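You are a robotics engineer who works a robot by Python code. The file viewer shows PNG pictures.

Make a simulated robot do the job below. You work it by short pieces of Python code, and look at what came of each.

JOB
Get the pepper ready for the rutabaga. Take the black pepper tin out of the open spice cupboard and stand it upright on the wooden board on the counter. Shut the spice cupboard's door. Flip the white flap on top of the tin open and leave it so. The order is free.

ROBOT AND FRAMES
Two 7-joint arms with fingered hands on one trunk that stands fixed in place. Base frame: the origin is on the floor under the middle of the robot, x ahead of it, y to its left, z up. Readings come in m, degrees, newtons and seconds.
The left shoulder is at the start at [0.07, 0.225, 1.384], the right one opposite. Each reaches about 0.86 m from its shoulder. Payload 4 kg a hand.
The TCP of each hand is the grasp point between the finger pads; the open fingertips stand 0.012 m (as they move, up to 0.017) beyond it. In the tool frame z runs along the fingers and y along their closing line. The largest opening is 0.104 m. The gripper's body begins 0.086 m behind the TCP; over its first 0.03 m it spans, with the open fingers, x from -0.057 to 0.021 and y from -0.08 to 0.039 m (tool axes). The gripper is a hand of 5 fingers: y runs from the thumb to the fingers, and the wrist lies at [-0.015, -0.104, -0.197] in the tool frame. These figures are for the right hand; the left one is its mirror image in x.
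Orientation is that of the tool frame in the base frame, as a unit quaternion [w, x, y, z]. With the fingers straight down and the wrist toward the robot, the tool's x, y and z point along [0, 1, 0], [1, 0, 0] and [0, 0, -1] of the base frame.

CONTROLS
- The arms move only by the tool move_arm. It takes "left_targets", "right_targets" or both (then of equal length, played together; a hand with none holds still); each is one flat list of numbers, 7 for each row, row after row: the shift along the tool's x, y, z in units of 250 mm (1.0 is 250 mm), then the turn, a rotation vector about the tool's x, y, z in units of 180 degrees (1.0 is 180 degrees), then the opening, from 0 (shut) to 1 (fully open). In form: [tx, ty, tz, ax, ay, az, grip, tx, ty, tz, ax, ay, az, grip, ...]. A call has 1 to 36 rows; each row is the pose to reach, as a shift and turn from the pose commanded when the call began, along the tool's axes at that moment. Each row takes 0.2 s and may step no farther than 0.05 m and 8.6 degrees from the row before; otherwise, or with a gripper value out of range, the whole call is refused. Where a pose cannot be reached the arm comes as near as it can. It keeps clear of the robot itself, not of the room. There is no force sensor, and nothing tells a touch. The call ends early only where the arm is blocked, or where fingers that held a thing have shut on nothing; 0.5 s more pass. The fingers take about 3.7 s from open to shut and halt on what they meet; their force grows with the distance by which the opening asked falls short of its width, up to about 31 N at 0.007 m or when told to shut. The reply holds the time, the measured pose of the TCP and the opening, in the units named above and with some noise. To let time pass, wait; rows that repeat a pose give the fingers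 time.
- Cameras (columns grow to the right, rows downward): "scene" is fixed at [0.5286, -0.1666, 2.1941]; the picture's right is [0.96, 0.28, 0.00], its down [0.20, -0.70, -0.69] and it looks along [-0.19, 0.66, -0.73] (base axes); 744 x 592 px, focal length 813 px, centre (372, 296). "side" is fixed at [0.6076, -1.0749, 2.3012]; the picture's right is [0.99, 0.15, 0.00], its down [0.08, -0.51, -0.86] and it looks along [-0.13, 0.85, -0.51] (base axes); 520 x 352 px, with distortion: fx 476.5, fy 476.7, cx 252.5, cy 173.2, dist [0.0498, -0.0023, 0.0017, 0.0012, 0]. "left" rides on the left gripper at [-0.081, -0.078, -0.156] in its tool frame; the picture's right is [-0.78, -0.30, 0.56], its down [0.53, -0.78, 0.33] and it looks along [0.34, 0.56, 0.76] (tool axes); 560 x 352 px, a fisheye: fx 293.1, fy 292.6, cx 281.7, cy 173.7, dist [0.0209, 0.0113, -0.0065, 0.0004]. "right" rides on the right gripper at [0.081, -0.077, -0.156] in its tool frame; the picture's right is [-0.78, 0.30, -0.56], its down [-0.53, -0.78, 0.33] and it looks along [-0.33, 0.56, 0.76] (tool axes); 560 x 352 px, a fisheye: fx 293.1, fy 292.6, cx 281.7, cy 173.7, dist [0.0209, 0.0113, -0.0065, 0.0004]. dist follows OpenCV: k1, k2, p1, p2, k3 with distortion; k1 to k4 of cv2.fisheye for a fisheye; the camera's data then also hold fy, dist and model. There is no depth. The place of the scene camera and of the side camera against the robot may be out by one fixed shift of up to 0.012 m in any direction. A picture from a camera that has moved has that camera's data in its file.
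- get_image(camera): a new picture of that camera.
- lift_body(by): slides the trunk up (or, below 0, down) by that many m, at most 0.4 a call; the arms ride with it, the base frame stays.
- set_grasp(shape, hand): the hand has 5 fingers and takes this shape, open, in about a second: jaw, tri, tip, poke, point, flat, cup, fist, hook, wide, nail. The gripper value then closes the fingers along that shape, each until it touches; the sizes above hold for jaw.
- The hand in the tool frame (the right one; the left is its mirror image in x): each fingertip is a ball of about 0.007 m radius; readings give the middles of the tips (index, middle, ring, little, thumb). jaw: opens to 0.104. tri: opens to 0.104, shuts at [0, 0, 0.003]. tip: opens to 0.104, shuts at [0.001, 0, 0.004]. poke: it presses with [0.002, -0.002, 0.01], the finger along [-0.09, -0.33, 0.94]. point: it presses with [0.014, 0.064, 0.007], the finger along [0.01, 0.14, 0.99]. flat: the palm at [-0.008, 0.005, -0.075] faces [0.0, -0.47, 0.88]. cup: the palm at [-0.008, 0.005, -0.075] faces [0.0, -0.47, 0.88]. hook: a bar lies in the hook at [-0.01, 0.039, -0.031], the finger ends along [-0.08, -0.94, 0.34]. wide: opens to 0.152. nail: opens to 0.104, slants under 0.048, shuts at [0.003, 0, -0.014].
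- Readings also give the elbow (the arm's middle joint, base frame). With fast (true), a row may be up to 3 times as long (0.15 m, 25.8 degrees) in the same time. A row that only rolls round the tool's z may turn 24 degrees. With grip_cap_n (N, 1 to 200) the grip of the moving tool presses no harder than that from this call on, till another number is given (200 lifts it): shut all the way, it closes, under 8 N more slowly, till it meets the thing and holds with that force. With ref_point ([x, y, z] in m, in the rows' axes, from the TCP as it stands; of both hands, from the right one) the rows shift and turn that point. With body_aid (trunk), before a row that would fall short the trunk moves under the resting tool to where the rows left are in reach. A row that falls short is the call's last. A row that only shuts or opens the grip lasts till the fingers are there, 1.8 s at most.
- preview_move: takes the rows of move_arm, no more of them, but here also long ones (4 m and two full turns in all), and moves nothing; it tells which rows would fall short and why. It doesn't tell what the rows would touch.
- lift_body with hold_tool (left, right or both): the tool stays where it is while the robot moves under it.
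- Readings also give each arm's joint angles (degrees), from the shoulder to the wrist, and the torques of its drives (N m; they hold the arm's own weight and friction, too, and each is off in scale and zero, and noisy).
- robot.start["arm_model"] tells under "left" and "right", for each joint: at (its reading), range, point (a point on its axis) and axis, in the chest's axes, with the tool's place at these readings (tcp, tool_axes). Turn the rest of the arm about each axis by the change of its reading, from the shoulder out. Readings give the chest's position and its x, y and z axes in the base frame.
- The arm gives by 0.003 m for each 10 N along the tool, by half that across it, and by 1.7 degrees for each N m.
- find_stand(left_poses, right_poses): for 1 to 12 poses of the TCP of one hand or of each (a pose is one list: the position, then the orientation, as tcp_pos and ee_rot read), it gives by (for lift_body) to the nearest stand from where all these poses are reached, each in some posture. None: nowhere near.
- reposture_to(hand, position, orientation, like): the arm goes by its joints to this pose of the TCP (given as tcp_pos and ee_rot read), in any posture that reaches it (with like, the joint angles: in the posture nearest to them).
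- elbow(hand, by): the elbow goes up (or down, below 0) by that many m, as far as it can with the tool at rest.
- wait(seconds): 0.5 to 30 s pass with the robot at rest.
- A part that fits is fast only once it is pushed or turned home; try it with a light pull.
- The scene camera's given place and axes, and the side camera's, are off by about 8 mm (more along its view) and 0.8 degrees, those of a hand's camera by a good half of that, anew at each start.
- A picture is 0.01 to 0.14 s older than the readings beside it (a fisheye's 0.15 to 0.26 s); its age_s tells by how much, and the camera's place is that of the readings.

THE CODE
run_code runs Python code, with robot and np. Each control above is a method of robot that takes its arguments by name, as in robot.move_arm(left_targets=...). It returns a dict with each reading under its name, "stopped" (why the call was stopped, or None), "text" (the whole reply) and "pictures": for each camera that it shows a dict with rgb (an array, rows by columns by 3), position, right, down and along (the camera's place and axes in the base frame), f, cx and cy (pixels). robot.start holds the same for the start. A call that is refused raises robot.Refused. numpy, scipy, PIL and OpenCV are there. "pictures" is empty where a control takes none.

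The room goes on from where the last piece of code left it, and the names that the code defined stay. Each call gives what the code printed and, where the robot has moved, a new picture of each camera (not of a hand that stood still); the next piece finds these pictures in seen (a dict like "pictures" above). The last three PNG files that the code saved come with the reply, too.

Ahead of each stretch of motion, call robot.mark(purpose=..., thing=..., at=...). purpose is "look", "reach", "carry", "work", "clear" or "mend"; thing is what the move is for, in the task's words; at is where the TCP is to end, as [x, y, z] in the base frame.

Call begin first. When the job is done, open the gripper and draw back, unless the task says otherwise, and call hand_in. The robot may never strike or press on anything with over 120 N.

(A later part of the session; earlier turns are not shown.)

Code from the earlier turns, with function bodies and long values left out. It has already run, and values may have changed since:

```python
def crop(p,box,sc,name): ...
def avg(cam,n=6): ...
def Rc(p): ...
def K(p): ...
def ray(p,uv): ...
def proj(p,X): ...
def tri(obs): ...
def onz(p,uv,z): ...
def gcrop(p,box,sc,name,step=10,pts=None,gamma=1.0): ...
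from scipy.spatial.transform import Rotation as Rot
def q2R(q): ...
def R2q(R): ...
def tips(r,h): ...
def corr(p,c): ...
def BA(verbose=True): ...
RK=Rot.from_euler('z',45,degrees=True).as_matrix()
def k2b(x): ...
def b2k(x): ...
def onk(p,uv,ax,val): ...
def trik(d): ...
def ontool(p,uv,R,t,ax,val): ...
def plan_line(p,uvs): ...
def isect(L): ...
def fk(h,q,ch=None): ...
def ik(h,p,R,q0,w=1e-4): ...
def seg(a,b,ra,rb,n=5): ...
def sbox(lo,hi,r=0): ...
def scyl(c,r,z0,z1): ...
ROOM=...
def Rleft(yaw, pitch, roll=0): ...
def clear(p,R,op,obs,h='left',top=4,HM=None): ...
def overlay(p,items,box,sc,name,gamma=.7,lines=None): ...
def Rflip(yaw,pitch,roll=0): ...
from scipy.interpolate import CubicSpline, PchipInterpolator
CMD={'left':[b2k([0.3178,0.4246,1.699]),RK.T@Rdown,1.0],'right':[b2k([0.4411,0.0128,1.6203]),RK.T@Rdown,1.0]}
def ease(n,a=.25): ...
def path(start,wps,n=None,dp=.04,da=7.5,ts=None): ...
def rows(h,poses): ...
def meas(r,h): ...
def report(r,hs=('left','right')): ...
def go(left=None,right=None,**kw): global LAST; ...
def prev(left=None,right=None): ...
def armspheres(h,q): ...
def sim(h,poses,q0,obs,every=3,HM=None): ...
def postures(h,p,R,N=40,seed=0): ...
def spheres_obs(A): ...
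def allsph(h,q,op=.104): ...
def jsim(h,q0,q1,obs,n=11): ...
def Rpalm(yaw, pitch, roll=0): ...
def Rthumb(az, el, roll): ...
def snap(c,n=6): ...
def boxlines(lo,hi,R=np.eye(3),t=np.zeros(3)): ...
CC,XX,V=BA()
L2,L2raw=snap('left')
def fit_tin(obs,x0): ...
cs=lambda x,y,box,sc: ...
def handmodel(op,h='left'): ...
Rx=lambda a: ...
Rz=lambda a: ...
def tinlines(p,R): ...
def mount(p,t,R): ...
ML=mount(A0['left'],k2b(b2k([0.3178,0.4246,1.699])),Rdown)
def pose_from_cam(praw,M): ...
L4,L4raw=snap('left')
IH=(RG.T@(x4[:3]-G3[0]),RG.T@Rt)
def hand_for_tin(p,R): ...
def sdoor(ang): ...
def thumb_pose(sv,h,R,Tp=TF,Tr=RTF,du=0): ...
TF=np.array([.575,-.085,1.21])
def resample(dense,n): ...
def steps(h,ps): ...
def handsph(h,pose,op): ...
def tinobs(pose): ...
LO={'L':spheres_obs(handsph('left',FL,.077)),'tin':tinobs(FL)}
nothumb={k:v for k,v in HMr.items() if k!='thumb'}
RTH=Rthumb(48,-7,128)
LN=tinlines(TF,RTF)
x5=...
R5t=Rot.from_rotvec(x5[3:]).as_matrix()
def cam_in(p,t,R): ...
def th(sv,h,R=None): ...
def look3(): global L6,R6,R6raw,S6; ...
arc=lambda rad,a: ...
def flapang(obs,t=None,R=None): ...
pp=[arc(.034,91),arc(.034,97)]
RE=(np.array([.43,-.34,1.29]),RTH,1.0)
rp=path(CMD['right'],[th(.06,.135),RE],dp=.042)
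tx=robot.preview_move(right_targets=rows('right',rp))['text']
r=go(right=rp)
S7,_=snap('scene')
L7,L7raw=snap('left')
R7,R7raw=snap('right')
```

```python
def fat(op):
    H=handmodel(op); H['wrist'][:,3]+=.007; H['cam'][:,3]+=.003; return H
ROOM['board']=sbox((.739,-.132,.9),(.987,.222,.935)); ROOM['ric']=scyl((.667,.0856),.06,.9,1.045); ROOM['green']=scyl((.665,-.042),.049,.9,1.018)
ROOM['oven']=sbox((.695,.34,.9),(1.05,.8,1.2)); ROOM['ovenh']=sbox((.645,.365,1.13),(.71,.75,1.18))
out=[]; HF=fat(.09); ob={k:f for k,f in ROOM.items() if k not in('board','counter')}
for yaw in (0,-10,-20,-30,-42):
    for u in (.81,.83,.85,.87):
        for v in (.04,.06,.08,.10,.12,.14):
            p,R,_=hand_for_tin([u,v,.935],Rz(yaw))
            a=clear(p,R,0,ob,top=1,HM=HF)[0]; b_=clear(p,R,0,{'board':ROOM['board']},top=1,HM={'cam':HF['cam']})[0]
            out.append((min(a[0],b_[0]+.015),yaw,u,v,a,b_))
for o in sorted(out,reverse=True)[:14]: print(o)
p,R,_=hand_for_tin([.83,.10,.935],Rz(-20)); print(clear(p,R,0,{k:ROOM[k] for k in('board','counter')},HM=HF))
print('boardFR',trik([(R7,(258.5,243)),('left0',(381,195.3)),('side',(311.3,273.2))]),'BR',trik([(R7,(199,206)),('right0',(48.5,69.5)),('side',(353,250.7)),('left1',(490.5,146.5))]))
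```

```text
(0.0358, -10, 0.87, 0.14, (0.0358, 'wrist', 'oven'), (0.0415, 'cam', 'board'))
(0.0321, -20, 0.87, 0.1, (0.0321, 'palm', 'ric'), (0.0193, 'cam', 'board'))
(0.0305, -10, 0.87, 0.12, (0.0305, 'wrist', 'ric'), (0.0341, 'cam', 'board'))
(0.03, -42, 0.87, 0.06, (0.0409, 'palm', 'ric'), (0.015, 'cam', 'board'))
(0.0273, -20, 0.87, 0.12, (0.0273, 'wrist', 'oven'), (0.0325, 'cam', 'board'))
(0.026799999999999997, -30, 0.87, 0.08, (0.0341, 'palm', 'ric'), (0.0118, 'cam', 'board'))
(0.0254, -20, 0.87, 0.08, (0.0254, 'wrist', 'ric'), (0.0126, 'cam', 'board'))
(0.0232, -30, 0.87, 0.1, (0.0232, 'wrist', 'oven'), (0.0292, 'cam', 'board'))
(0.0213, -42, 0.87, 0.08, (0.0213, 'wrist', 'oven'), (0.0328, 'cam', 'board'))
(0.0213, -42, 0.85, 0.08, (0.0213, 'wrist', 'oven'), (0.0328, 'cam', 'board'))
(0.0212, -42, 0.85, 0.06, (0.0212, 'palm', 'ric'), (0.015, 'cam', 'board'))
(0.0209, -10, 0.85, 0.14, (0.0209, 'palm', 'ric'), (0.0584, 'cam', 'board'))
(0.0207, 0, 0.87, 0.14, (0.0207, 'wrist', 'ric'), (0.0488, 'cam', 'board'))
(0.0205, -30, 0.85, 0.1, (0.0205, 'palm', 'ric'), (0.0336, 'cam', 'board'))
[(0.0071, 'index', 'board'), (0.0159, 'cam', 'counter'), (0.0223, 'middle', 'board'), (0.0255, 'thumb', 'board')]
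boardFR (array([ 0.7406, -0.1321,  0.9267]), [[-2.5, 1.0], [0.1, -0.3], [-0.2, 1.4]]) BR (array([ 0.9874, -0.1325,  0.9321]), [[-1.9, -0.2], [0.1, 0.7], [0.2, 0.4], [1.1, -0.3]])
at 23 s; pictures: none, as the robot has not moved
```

```python
TB=np.array([.87,.11,.935]); YB=-18
W=np.array([[*TF,-42],[.665,-.04,1.135,-35],[.79,.05,1.085,-24],[.858,.103,1.015,-18.5],[.87,.11,.952,YB]])
c=np.r_[0,np.cumsum(np.linalg.norm(np.diff(W[:,:3],axis=0),axis=1))]; fW=CubicSpline(c/c[-1],W,bc_type='natural')
lp=[hand_for_tin(fW(t)[:3],Rz(fW(t)[3])) for t in ease(19,.33)]
print(steps('left',lp))
HT=dict(HF); tb=np.array([[a,b_,h] for a in(-.02,.02) for b_ in (-.04,0,.04) for h in (.003,.1,.14)]); HT['tin']=np.c_[tb@IH[1].T+IH[0],np.full(len(tb),.003)]
RA={'rightarm':spheres_obs(allsph('right',r['right_joint angles']))}
q=sim('left',lp,r['left_joint angles'],{**ROOM,**RA},1,HM=HT)
prev(left=lp)
```

```text
(np.float64(0.035304880645357535), np.float64(2.3573660769593827))
0 [ 0.566 -0.076  1.234] [ -14.   40.   37.  134.   82.  -66. -103.] e0.000 elb [0.33 0.3  1.14] [(0.1034, 'wrist', 'door')] (0.11, 'door')
1 [ 0.573 -0.072  1.226] [ -15.   40.   37.  132.   82.  -65. -105.] e0.000 elb [0.33 0.3  1.14] [(0.0974, 'wrist', 'door')] (0.104, 'door')
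2 [ 0.585 -0.067  1.215] [ -15.   39.   37.  130.   82.  -65. -107.] e0.000 elb [0.33 0.3  1.14] [(0.0891, 'wrist', 'door')] (0.096, 'door')
3 [ 0.6   -0.06   1.201] [ -15.   38.   36.  127.   82.  -64. -111.] e0.000 elb [0.32 0.3  1.14] [(0.079, 'tin', 'floor')] (0.086, 'door')
4 [ 0.619 -0.051  1.185] [ -15.   37.   36.  123.   83.  -63. -114.] e0.000 elb [0.32 0.29 1.13] [(0.0633, 'tin', 'floor')] (0.077, 'door')
5 [ 0.643 -0.039  1.168] [ -15.   37.   36.  118.   83.  -62. -118.] e0.000 elb [0.32 0.29 1.13] [(0.052, 'tin', 'floor')] (0.069, 'door')
6 [ 0.668 -0.024  1.154] [ -14.   37.   36.  113.   84.  -61. -122.] e0.000 elb [0.32 0.29 1.13] [(0.0508, 'tin', 'floor')] (0.063, 'door')
7 [ 0.693 -0.007  1.143] [ -13.   37.   37.  108.   85.  -60. -125.] e0.000 elb [0.33 0.29 1.13] [(0.0527, 'wrist', 'door')] (0.059, 'door')
8 [0.72  0.012 1.135] [ -11.   38.   37.  103.   85.  -60. -128.] e0.000 elb [0.33 0.28 1.13] [(0.0543, 'wrist', 'door')] (0.061, 'door')
9 [0.746 0.031 1.126] [  -9.   39.   38.   97.   86.  -59. -131.] e0.000 elb [0.34 0.28 1.14] [(0.0608, 'tin', 'ric')] (0.069, 'door')
10 [0.772 0.051 1.114] [  -7.   40.   38.   90.   87.  -59. -135.] e0.000 elb [0.35 0.28 1.14] [(0.061, 'tin', 'ric')] (0.08, 'door')
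11 [0.797 0.07  1.099] [  -4.   41.   37.   83.   88.  -59. -139.] e0.000 elb [0.36 0.27 1.14] [(0.0524, 'index', 'ric')] (0.084, 'oven')
12 [0.82  0.088 1.079] [  -1.   41.   37.   75.   89.  -58. -145.] e0.000 elb [0.38 0.26 1.14] [(0.0397, 'index', 'ric')] (0.068, 'oven')
13 [0.837 0.1   1.056] [   3.   41.   36.   67.   90.  -58. -151.] e0.000 elb [0.39 0.25 1.14] [(0.0275, 'palm', 'ric')] (0.058, 'oven')
14 [0.846 0.107 1.032] [   6.   41.   35.   60.   91.  -58. -157.] e0.000 elb [0.4  0.24 1.14] [(0.0247, 'palm', 'ric')] (0.053, 'oven')
15 [0.851 0.11  1.012] [   8.   40.   35.   54.   92.  -58. -162.] e0.000 elb [0.4  0.23 1.14] [(0.029, 'palm', 'ric')] (0.051, 'oven')
16 [0.853 0.111 0.996] [  10.   40.   35.   50.   93.  -58. -166.] e0.000 elb [0.41 0.22 1.15] [(0.0315, 'palm', 'ric')] (0.05, 'oven')
17 [0.854 0.112 0.985] [  12.   40.   35.   47.   93.  -59. -168.] e0.000 elb [0.41 0.22 1.15] [(0.0224, 'tin', 'board')] (0.049, 'oven')
18 [0.855 0.112 0.979] [  12.   40.   35.   45.   93.  -59. -170.] e0.000 elb [0.41 0.22 1.15] [(0.017, 'tin', 'board')] (0.049, 'oven')
every row is in reach
left fingertips at the last pose, as now bent (base frame): [[0.547, 0.646, 0.967], [0.553, 0.649, 0.983], [0.555, 0.65, 0.999], [0.551, 0.646, 1.018], [0.506, 0.727, 0.984]]
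at 23 s; pictures: scene, side
```

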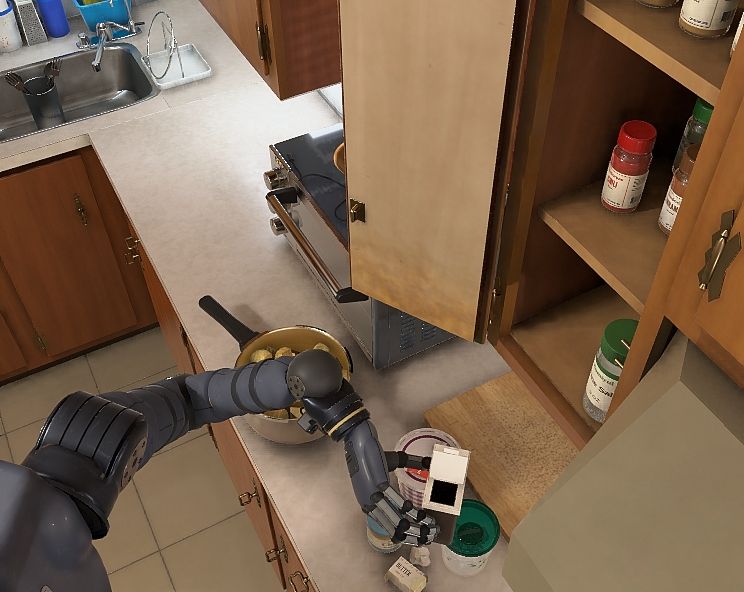

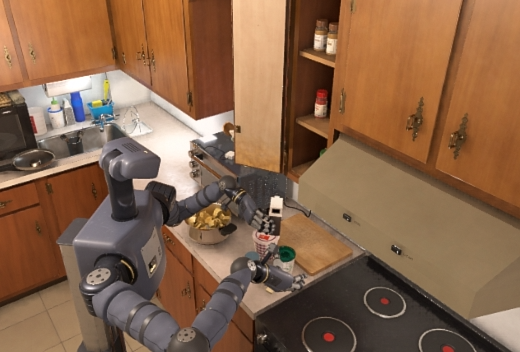

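```python
ext=[hand_for_tin([.87,.11,z],Rz(YB)) for z in (.944,.937,.930,.926)]
tx=robot.preview_move(left_targets=rows('left',lp+ext))['text']; print(tx); assert 'every row is in reach' in tx
robot.mark(purpose='carry',thing='black pepper tin',at=k2b(hand_for_tin(TB,Rz(YB))[0]).tolist())
r=go(left=lp)
S8,_=snap('scene'); L8,L8raw=snap('left'); R8,R8raw=snap('right'); D8,_=snap('side')
LN=tinlines(np.array([.87,.11,.952]),Rz(YB))+boxlines((.739,-.132,.915),(.987,.222,.935))
overlay(L8,[],(100,0,560,352),3,'a.png',lines=LN,gamma=.8)
overlay(S8,[],(330,280,600,500),4,'b.png',lines=LN,gamma=.8)
overlay(D8,[],(210,170,360,290),7,'c.png',lines=LN,gamma=.8)
```

```text
left hand would fall short: row 22, 23 (row 22: joint 7 at its end (1 is at the shoulder); short by 0.008 m and 0.0 degrees; another posture of the arm reaches the last pose; with body_aid the robot looks for a place from which the rows are in reach)
left fingertips at the last pose, as now bent (base frame): [[0.547, 0.646, 0.941], [0.553, 0.649, 0.957], [0.555, 0.65, 0.973], [0.551, 0.646, 0.992], [0.506, 0.727, 0.958]]
Traceback (most recent call last):
  File "code38", line 3, in <module>
    tx=robot.preview_move(left_targets=rows('left',lp+ext))['text']; print(tx); assert 'every row is in reach' in tx
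                                                                                       ^^^^^^^^^^^^^^^^^^^^^^^^^^^^^
AssertionError
at 23 s; pictures: scene, side
```

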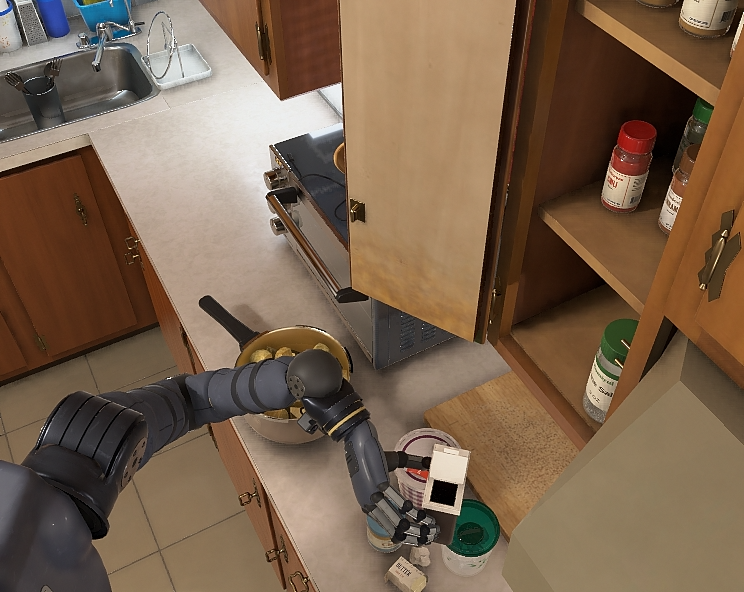

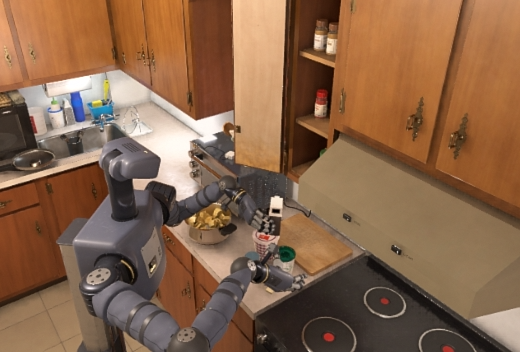

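```python
def carry(u,v,yb):
    W=np.array([[*TF,-42],[.665,-.035,1.135,-42+.3*(yb+42)],[u-.08,v-.06,1.085,-42+.75*(yb+42)],[u-.012,v-.005,1.015,yb-.5],[u,v,.952,yb]])
    c=np.r_[0,np.cumsum(np.linalg.norm(np.diff(W[:,:3],axis=0),axis=1))]; fW=CubicSpline(c/c[-1],W,bc_type='natural')
    return [hand_for_tin(fW(t)[:3],Rz(fW(t)[3])) for t in ease(19,.33)]
for u,v,yb in [(.87,.13,-10),(.87,.14,-5),(.88,.14,0),(.855,.135,-10),(.87,.06,-40)]:
    lp=carry(u,v,yb); ext=[hand_for_tin([u,v,z],Rz(yb)) for z in (.944,.935,.925,.915,.905)]
    q=np.array(r['left_joint angles'])
    for p_,R_,_ in lp+ext[:2]: q,e=ik('left',k2b(p_),RK@R_,q)
    print(u,v,yb,q.round(0),min(clear(p_,R_,0,ob,top=1,HM=HT)[0] for p_,R_,_ in lp+ext[:2]),robot.preview_move(left_targets=rows('left',lp+ext))['text'].split('\n')[0][:110])
```

```text
0.87 0.13 -10 [   9.   36.   38.   49.   91.  -51. -167.] (0.0272, 'palm', 'ric') left hand would fall short: row 24 (row 24: joint 7 at its end (1 is at the shoulder); short by 0.009 m and 0.
0.87 0.14 -5 [   7.   34.   39.   53.   88.  -46. -162.] (0.0242, 'cam', 'lug') every row is in reach
0.88 0.14 0 [   8.   33.   37.   54.   85.  -40. -157.] (0.0255, 'wrist', 'ric') every row is in reach
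0.855 0.135 -10 [   5.   35.   39.   54.   91.  -51. -165.] (0.0154, 'palm', 'ric') every row is in reach
0.87 0.06 -40 [  22.   43.   24.   37.   90.  -70. -172.] (0.0313, 'palm', 'ric') left hand would fall short: row 15, 16, 17, 18, 19, 20, 21, 22, 23, 24 (row 15: joint 7 at its end (1 is at th
at 23 s; pictures: scene, side
```

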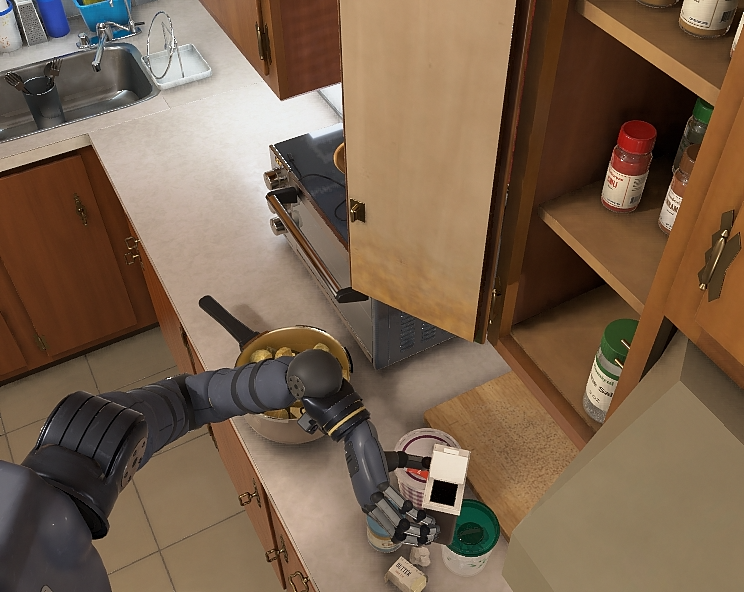

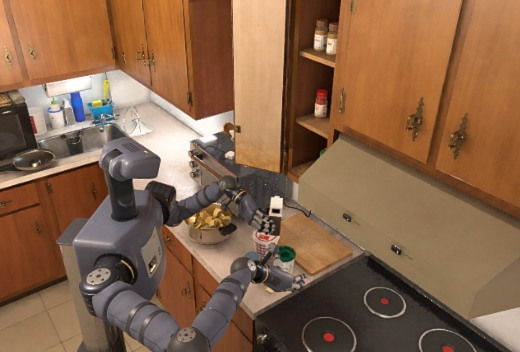

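```python
TB=np.array([.878,.133,.935]); YB=-6
lp=carry(TB[0],TB[1],YB); ext=[hand_for_tin([TB[0],TB[1],z],Rz(YB)) for z in (.944,.935,.925,.915)]
print(steps('left',lp),min(clear(p_,R_,0,ob,top=1,HM=HT)[0] for p_,R_,_ in lp+ext[:2]))
tx=robot.preview_move(left_targets=rows('left',lp+ext))['text']; print(tx); assert 'every row is in reach' in tx
robot.mark(purpose='carry',thing='black pepper tin',at=k2b(hand_for_tin(TB,Rz(YB))[0]).tolist())
r=go(left=lp)
S8,_=snap('scene'); L8,L8raw=snap('left'); R8,R8raw=snap('right'); D8,_=snap('side')
LN=tinlines(np.array([TB[0],TB[1],.952]),Rz(YB))+boxlines((.739,-.132,.915),(.987,.222,.935))
overlay(L8,[],(100,0,560,352),3,'a.png',lines=LN,gamma=.8)
overlay(S8,[],(330,280,600,500),4,'b.png',lines=LN,gamma=.8)
overlay(D8,[],(210,170,360,290),7,'c.png',lines=LN,gamma=.8)
```

```text
(np.float64(0.03673810082334846), np.float64(3.354773623341702)) (0.0337, 'cam', 'lug')
every row is in reach
left fingertips at the last pose, as now bent (base frame): [[0.546, 0.671, 0.93], [0.551, 0.675, 0.946], [0.553, 0.676, 0.962], [0.55, 0.672, 0.981], [0.489, 0.742, 0.947]]
t 26.6 stopped None chest [0.0001, 0.0015, 1.3848]
left k [0.8636 0.1298 0.9805] err [ 0.0007 -0.0018  0.0011] [ 0.2  -0.05  0.24] open 0.0769 
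  q [7.9, 36.0, 36.4, 54.2, 87.5, -46.1, -158.7] tq [6.51, 19.25, 2.56, 6.91, 1.12, 0.3, 0.02] elbow k [0.3876 0.218  1.1304] 
  tips [[-0.0067, 0.0442, 0.0037], [0.011, 0.0419, 0.0028], [0.027, 0.0405, -0.0006], [0.0422, 0.039, -0.0115], [0.0005, -0.0487, 0.0029]]
at 27 s; pictures: scene, left, side, a.png, b.png, c.png
```

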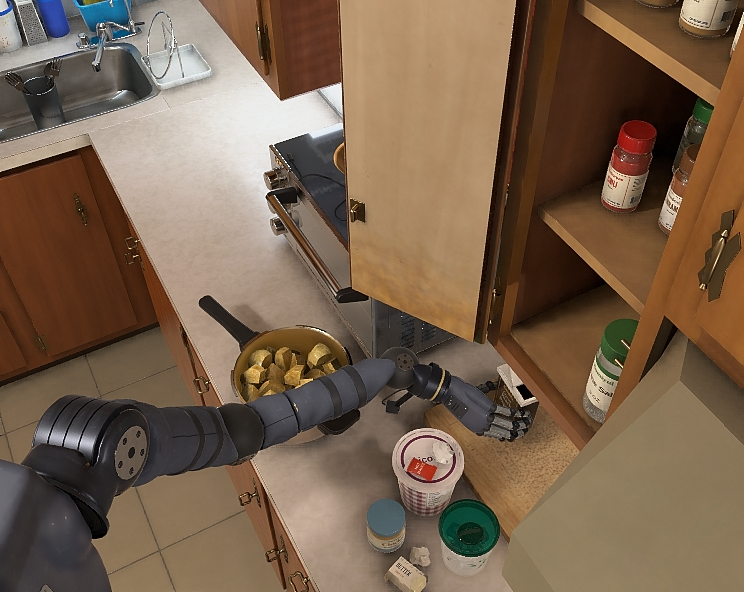

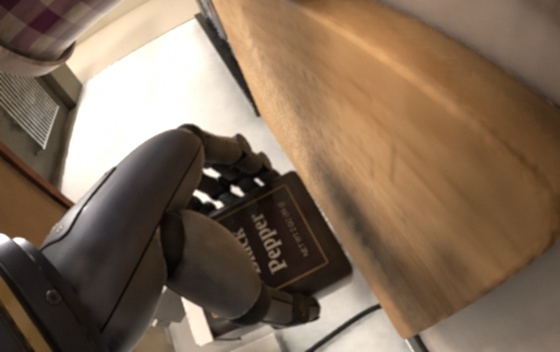

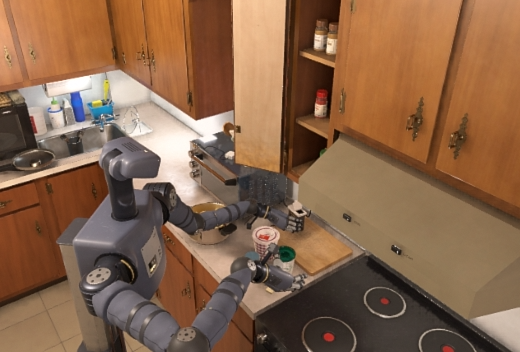

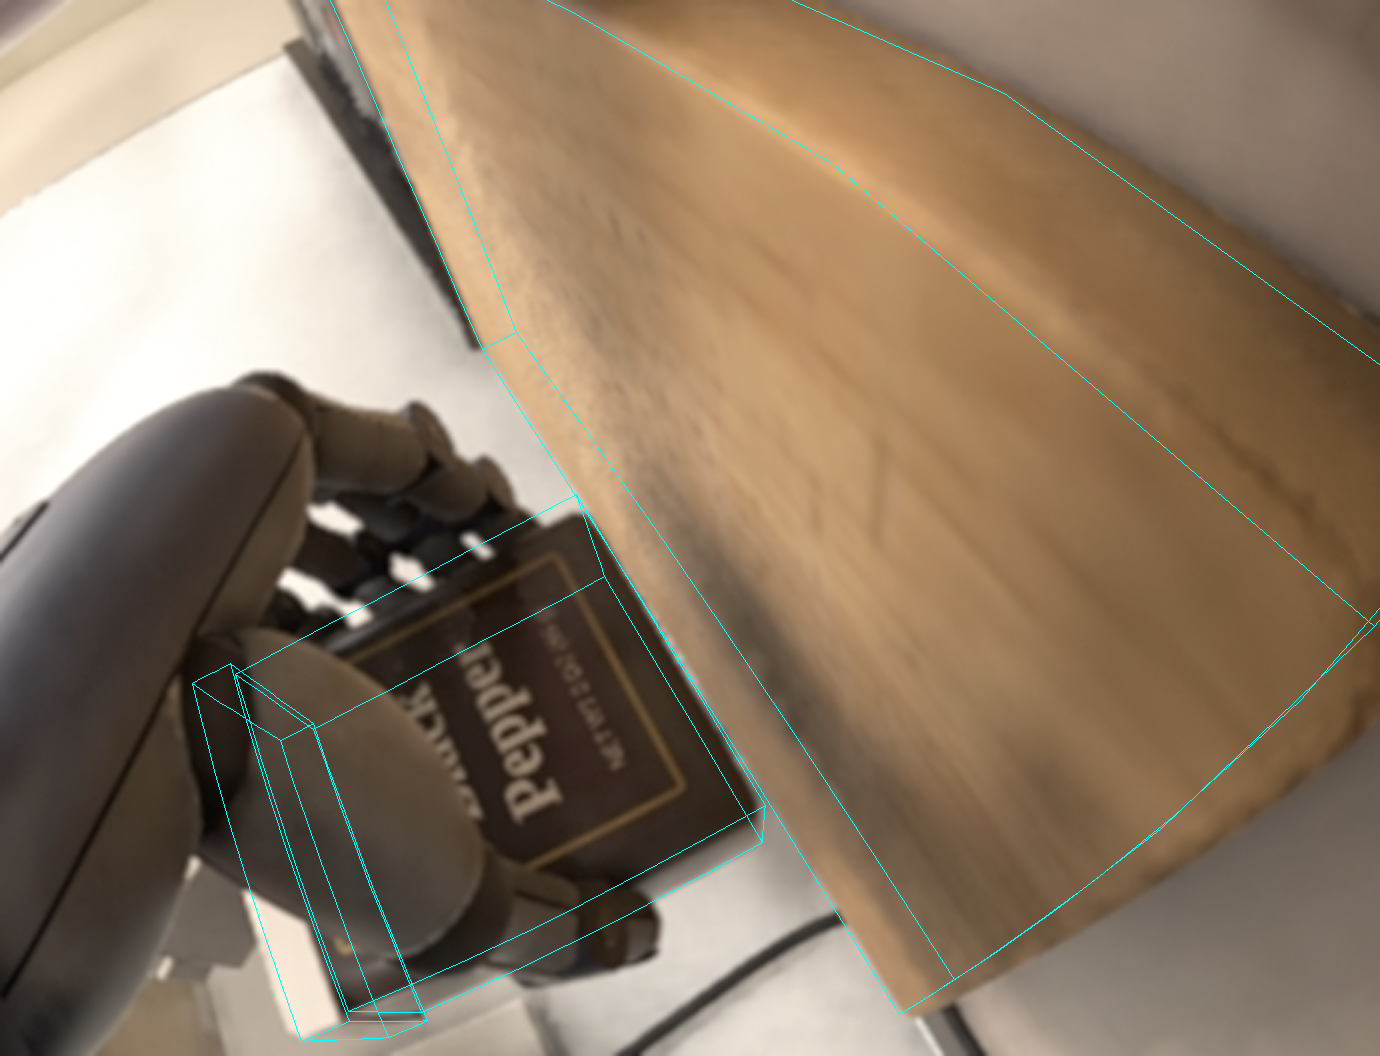

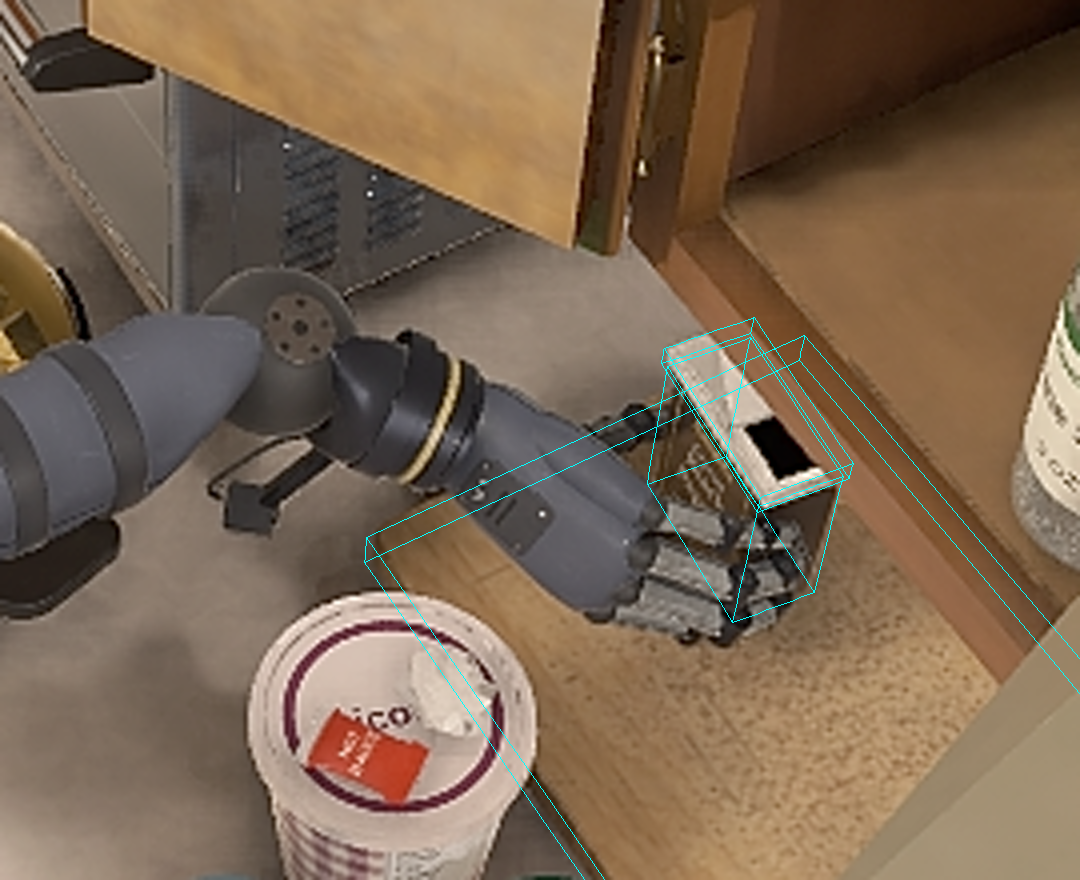

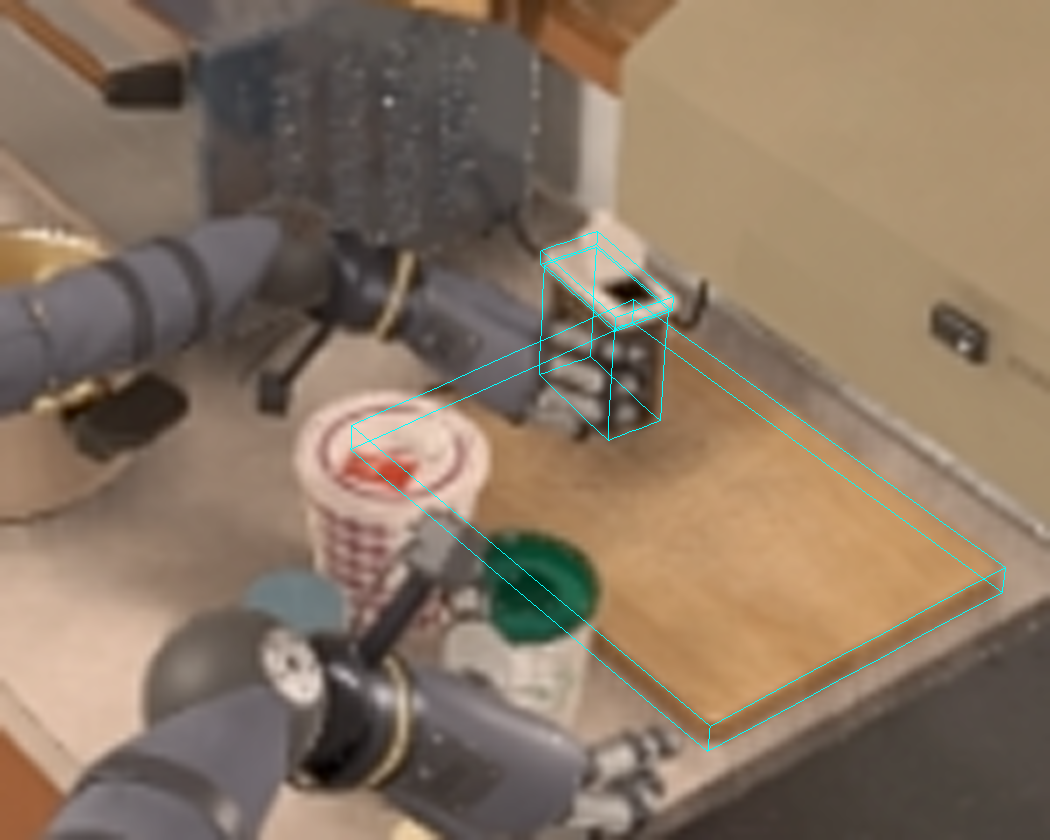

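```python
lp=[hand_for_tin([TB[0],TB[1],z],Rz(YB)) for z in (.947,.940,.9355,.933,.9315)]
robot.mark(purpose='carry',thing='black pepper tin',at=k2b(lp[-1][0]).tolist())
r=go(left=lp)
L9,L9raw=snap('left'); S9,_=snap('scene')
p,R=pose_from_cam(L9raw,ML); print(p-CMD['left'][0],np.degrees(Rot.from_matrix(R@CMD['left'][1].T).as_rotvec()).round(2))
p,R=pose_from_cam(L8raw,ML); print(p-hand_for_tin([TB[0],TB[1],.952],Rz(YB))[0],np.degrees(Rot.from_matrix(R@CMD['left'][1].T).as_rotvec()).round(2))
gcrop(L9,(220,130,400,340),5,'a.png',10,gamma=.6); gcrop(L8,(220,130,400,340),5,'b.png',10,gamma=.6)
```

```text
t 28.0 stopped None chest [-0.0008, -0.0021, 1.3857]
left k [0.8641 0.1314 0.9649] err [ 0.0012 -0.0002  0.006 ] [-0.46 -0.39  0.46] open 0.0768 
  q [10.0, 35.3, 37.3, 49.3, 89.6, -46.5, -164.6] tq [3.51, 14.07, 0.38, 3.31, -0.25, -0.17, 0.15] elbow k [0.3917 0.2074 1.128 ] 
  tips [[-0.0055, 0.0423, 0.0037], [0.011, 0.0419, 0.0028], [0.027, 0.0405, -0.0006], [0.0422, 0.039, -0.0115], [0.0013, -0.0495, 0.0035]]
[0.0008 0.0007 0.0066] [-0.35 -0.55  0.34]
[0.0001 0.0003 0.0013] [ 0.17 -0.11  0.31]
at 28 s; pictures: scene, left, side, a.png, b.png
```

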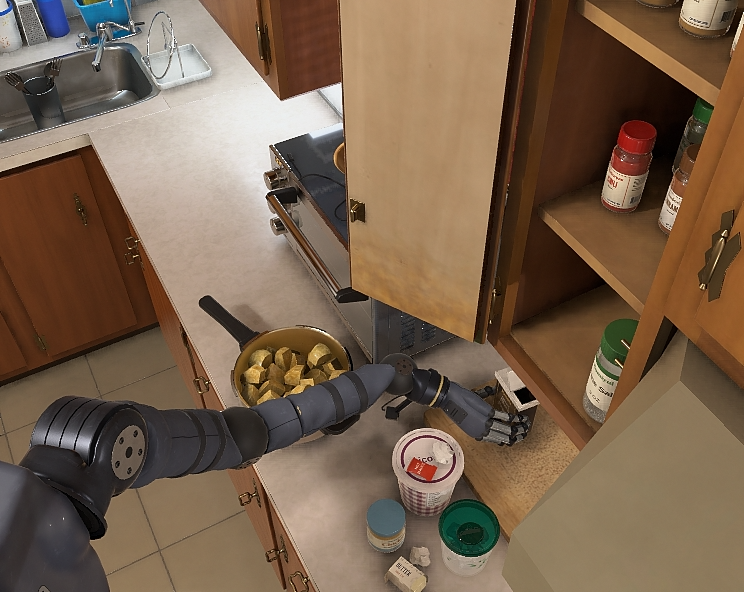

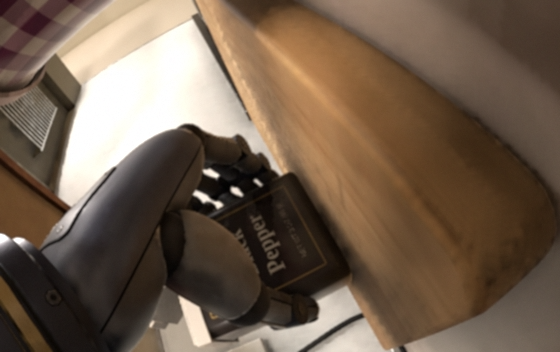

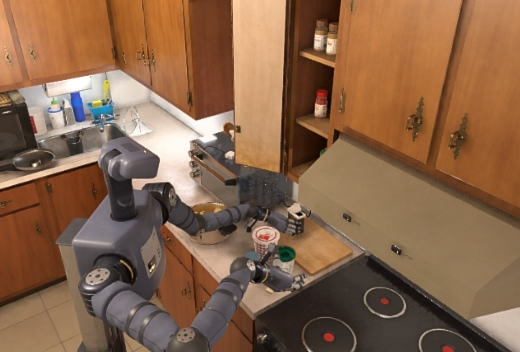

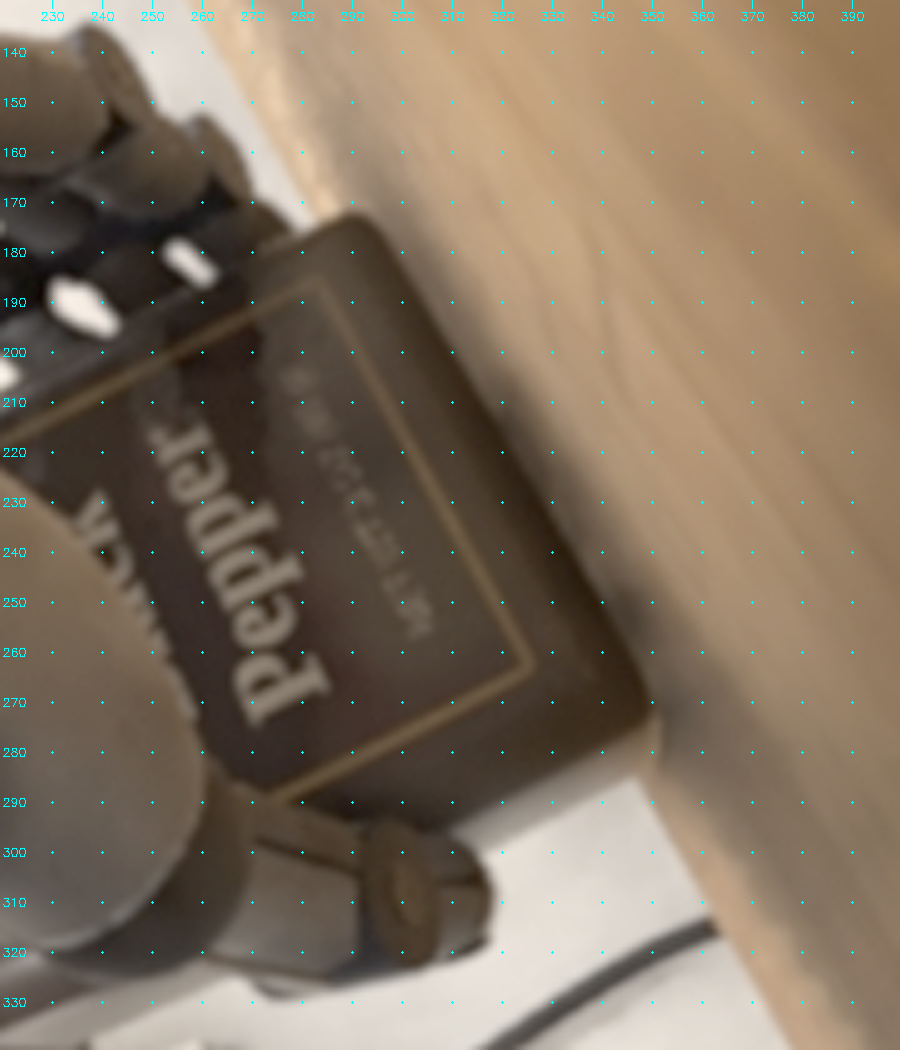

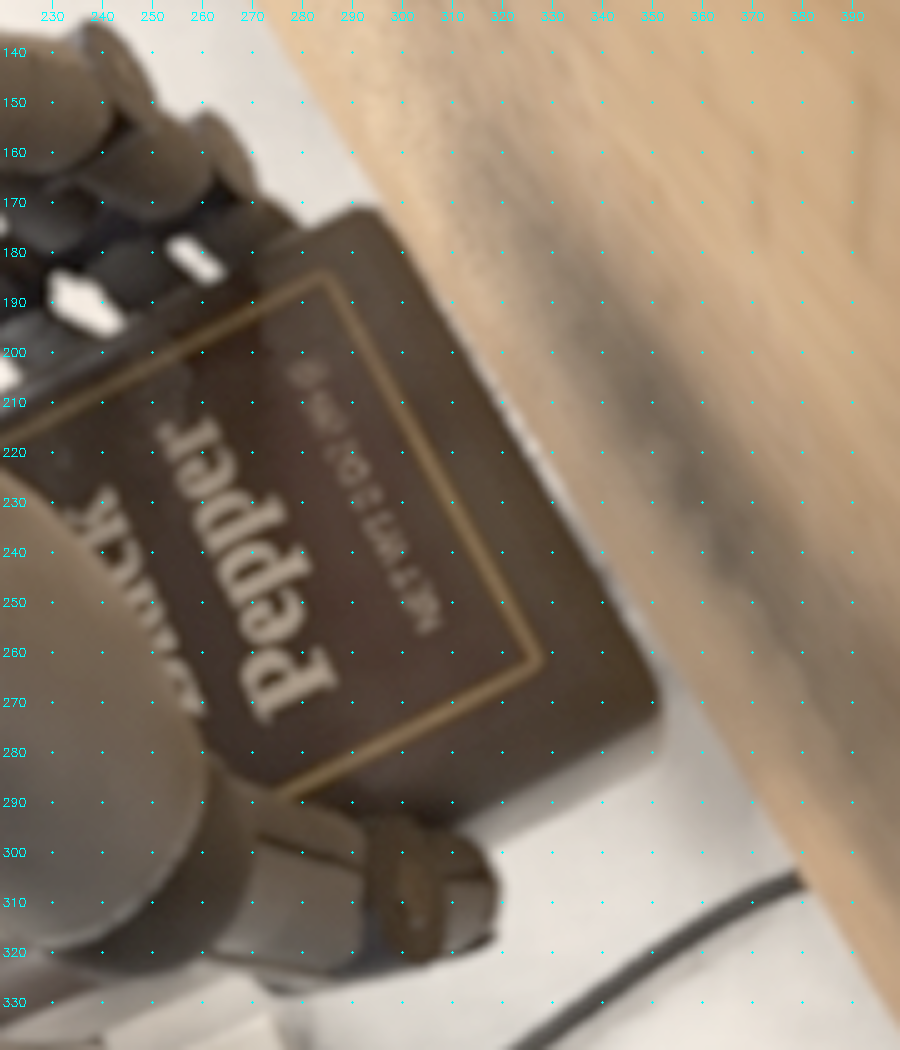

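```python
gcrop(D8,(215,100,305,190),11,'a.png',10,gamma=.8)
gcrop(S8,(325,180,405,310),8,'b.png',10,gamma=.8)
gcrop(S8,(455,260,525,360),10,'c.png',10,gamma=.6)
```

```text
at 28 s; pictures: a.png, b.png, c.png
```

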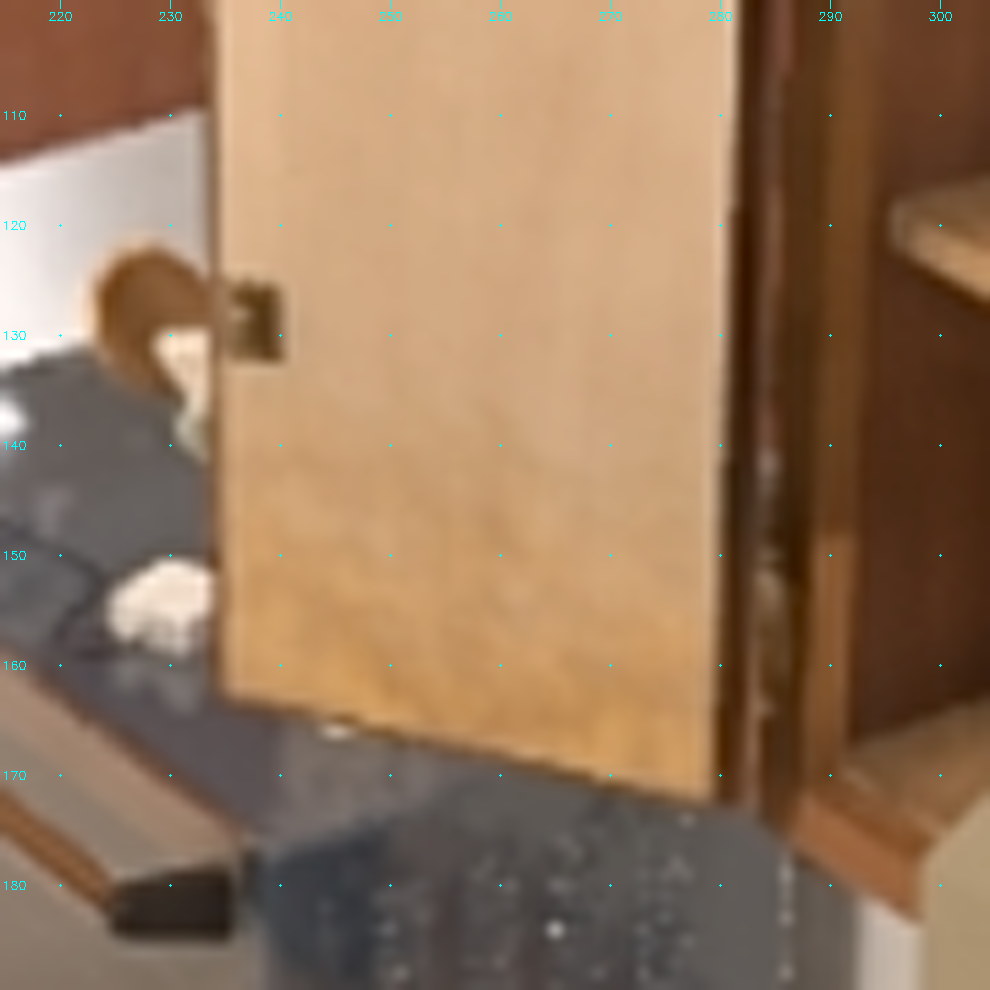

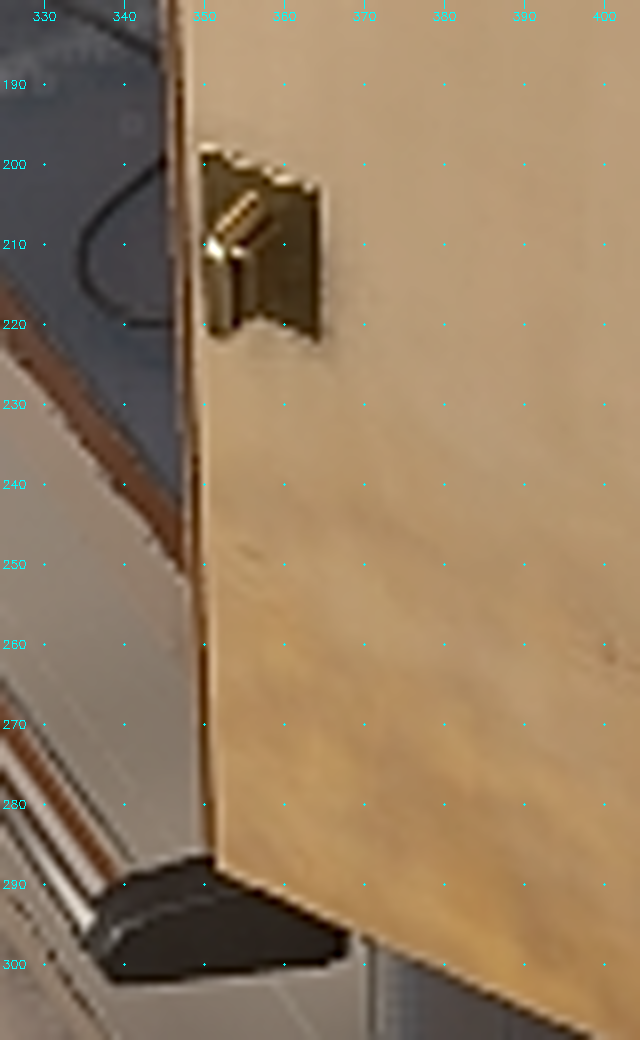

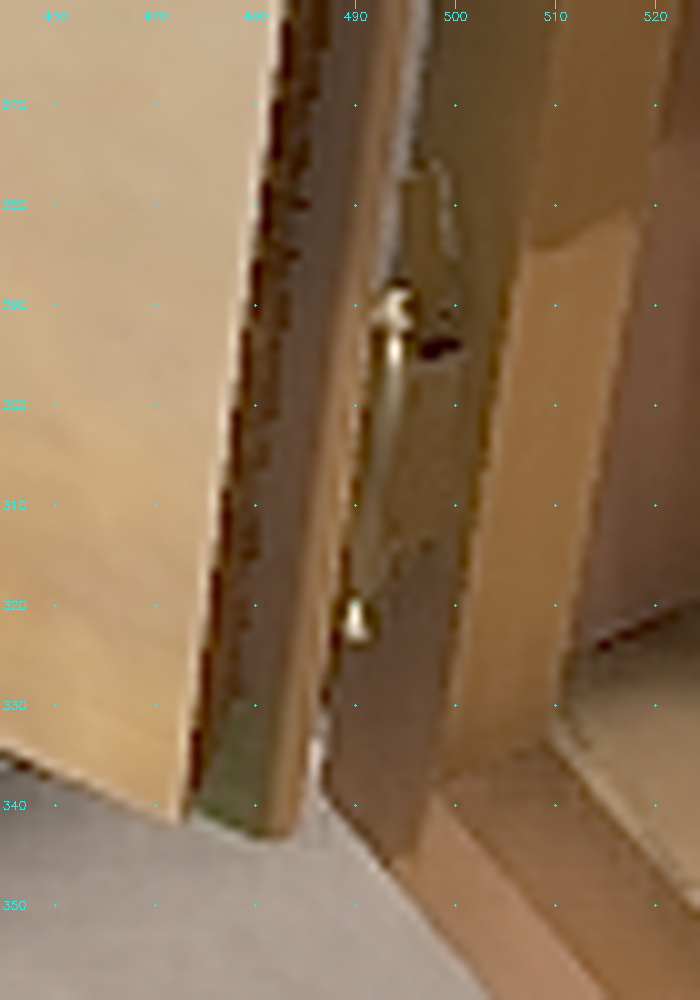

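```python
print('panel free bottom',trik([(S8,(351.3,287.5)),(D8,(235,163))]))
print('panel hinge bottom',trik([(S8,(472.5,342)),(D8,(279,172.5)),('left1',(391,321.7)),(L2,cs(918,968,(100,0),3)),(L4,cs(939,820,(100,0),3))]))
print('slab hinge bottom',trik([(S8,(482.5,343.5)),('left1',(397.5,310.5)),(L4,cs(972,768,(100,0),3))]))
print('plate',trik([(S8,(364.5,222)),(D8,(240.3,132.5))]),trik([(S8,(349.5,198)),(D8,(235,125))]),'knob',trik([(S8,(351.5,210.5)),(D8,(236.7,128))]))
print('hinge line',plan_line(S8,[(494,290),(490,321)]))
for u in (.72,.725,.73): print(onk(S8,(490,321),0,u))
L=[plan_line(S8,[(349,270),(345,190)]),plan_line(V['left0'],[(300,337.5),(240,348.5)])]; print('outer silhouette',isect(L),L)
print('neighbour door face',trik([('scene',(724,233)),('side',(341.7,91))]),trik([('scene',(703,286)),('side',(339.8,110.5))]))
print('handles on other doors',onk(V['side'],(189.5,98),0,.71),onk(V['side'],(196,119),0,.736))
```

```text
panel free bottom (array([0.6095, 0.2281, 1.3359]), [[0.9, 0.3], [-0.3, -0.1]])
panel hinge bottom (array([0.7016, 0.0532, 1.3452]), [[0.1, 0.3], [-0.1, -0.5], [1.8, -0.5], [0.2, -2.5], [0.4, -1.3]])
slab hinge bottom (array([0.7166, 0.05  , 1.336 ]), [[0.1, 0.6], [1.0, 0.9], [-2.4, 1.2]])
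plate (array([0.6164, 0.1967, 1.485 ]), [[0.6, 0.3], [-0.2, -0.1]]) (array([0.6083, 0.2213, 1.5101]), [[0.8, 0.4], [-0.3, -0.1]]) knob (array([0.6012, 0.2006, 1.5075]), [[1.4, 0.6], [-0.5, -0.2]])
hinge line (array([ 0.2581, -0.4988]), array([0.6462, 0.7631]), [array([0.6458, 0.7635]), array([0.6467, 0.7627])])
[0.72   0.0461 1.3858]
[0.725  0.0519 1.3771]
[0.73   0.0578 1.3684]
outer silhouette [0.6035 0.2249] [(array([ 0.2581, -0.4988]), array([0.4308, 0.9025]), [array([0.4314, 0.9022]), array([0.4302, 0.9027])]), (array([0.416 , 0.0701]), array([0.771 , 0.6368]), [array([0.7691, 0.6391]), array([0.7729, 0.6345])])]
neighbour door face (array([ 0.7101, -0.2222,  1.7651]), [[1.1, -0.2], [-0.3, 0.1]]) (array([ 0.7184, -0.217 ,  1.6968]), [[-0.6, 0.1], [0.1, -0.0]])
handles on other doors [0.71   0.7686 1.4195] [0.736  0.7635 1.3024]
at 28 s; pictures: none, as the robot has not moved
```

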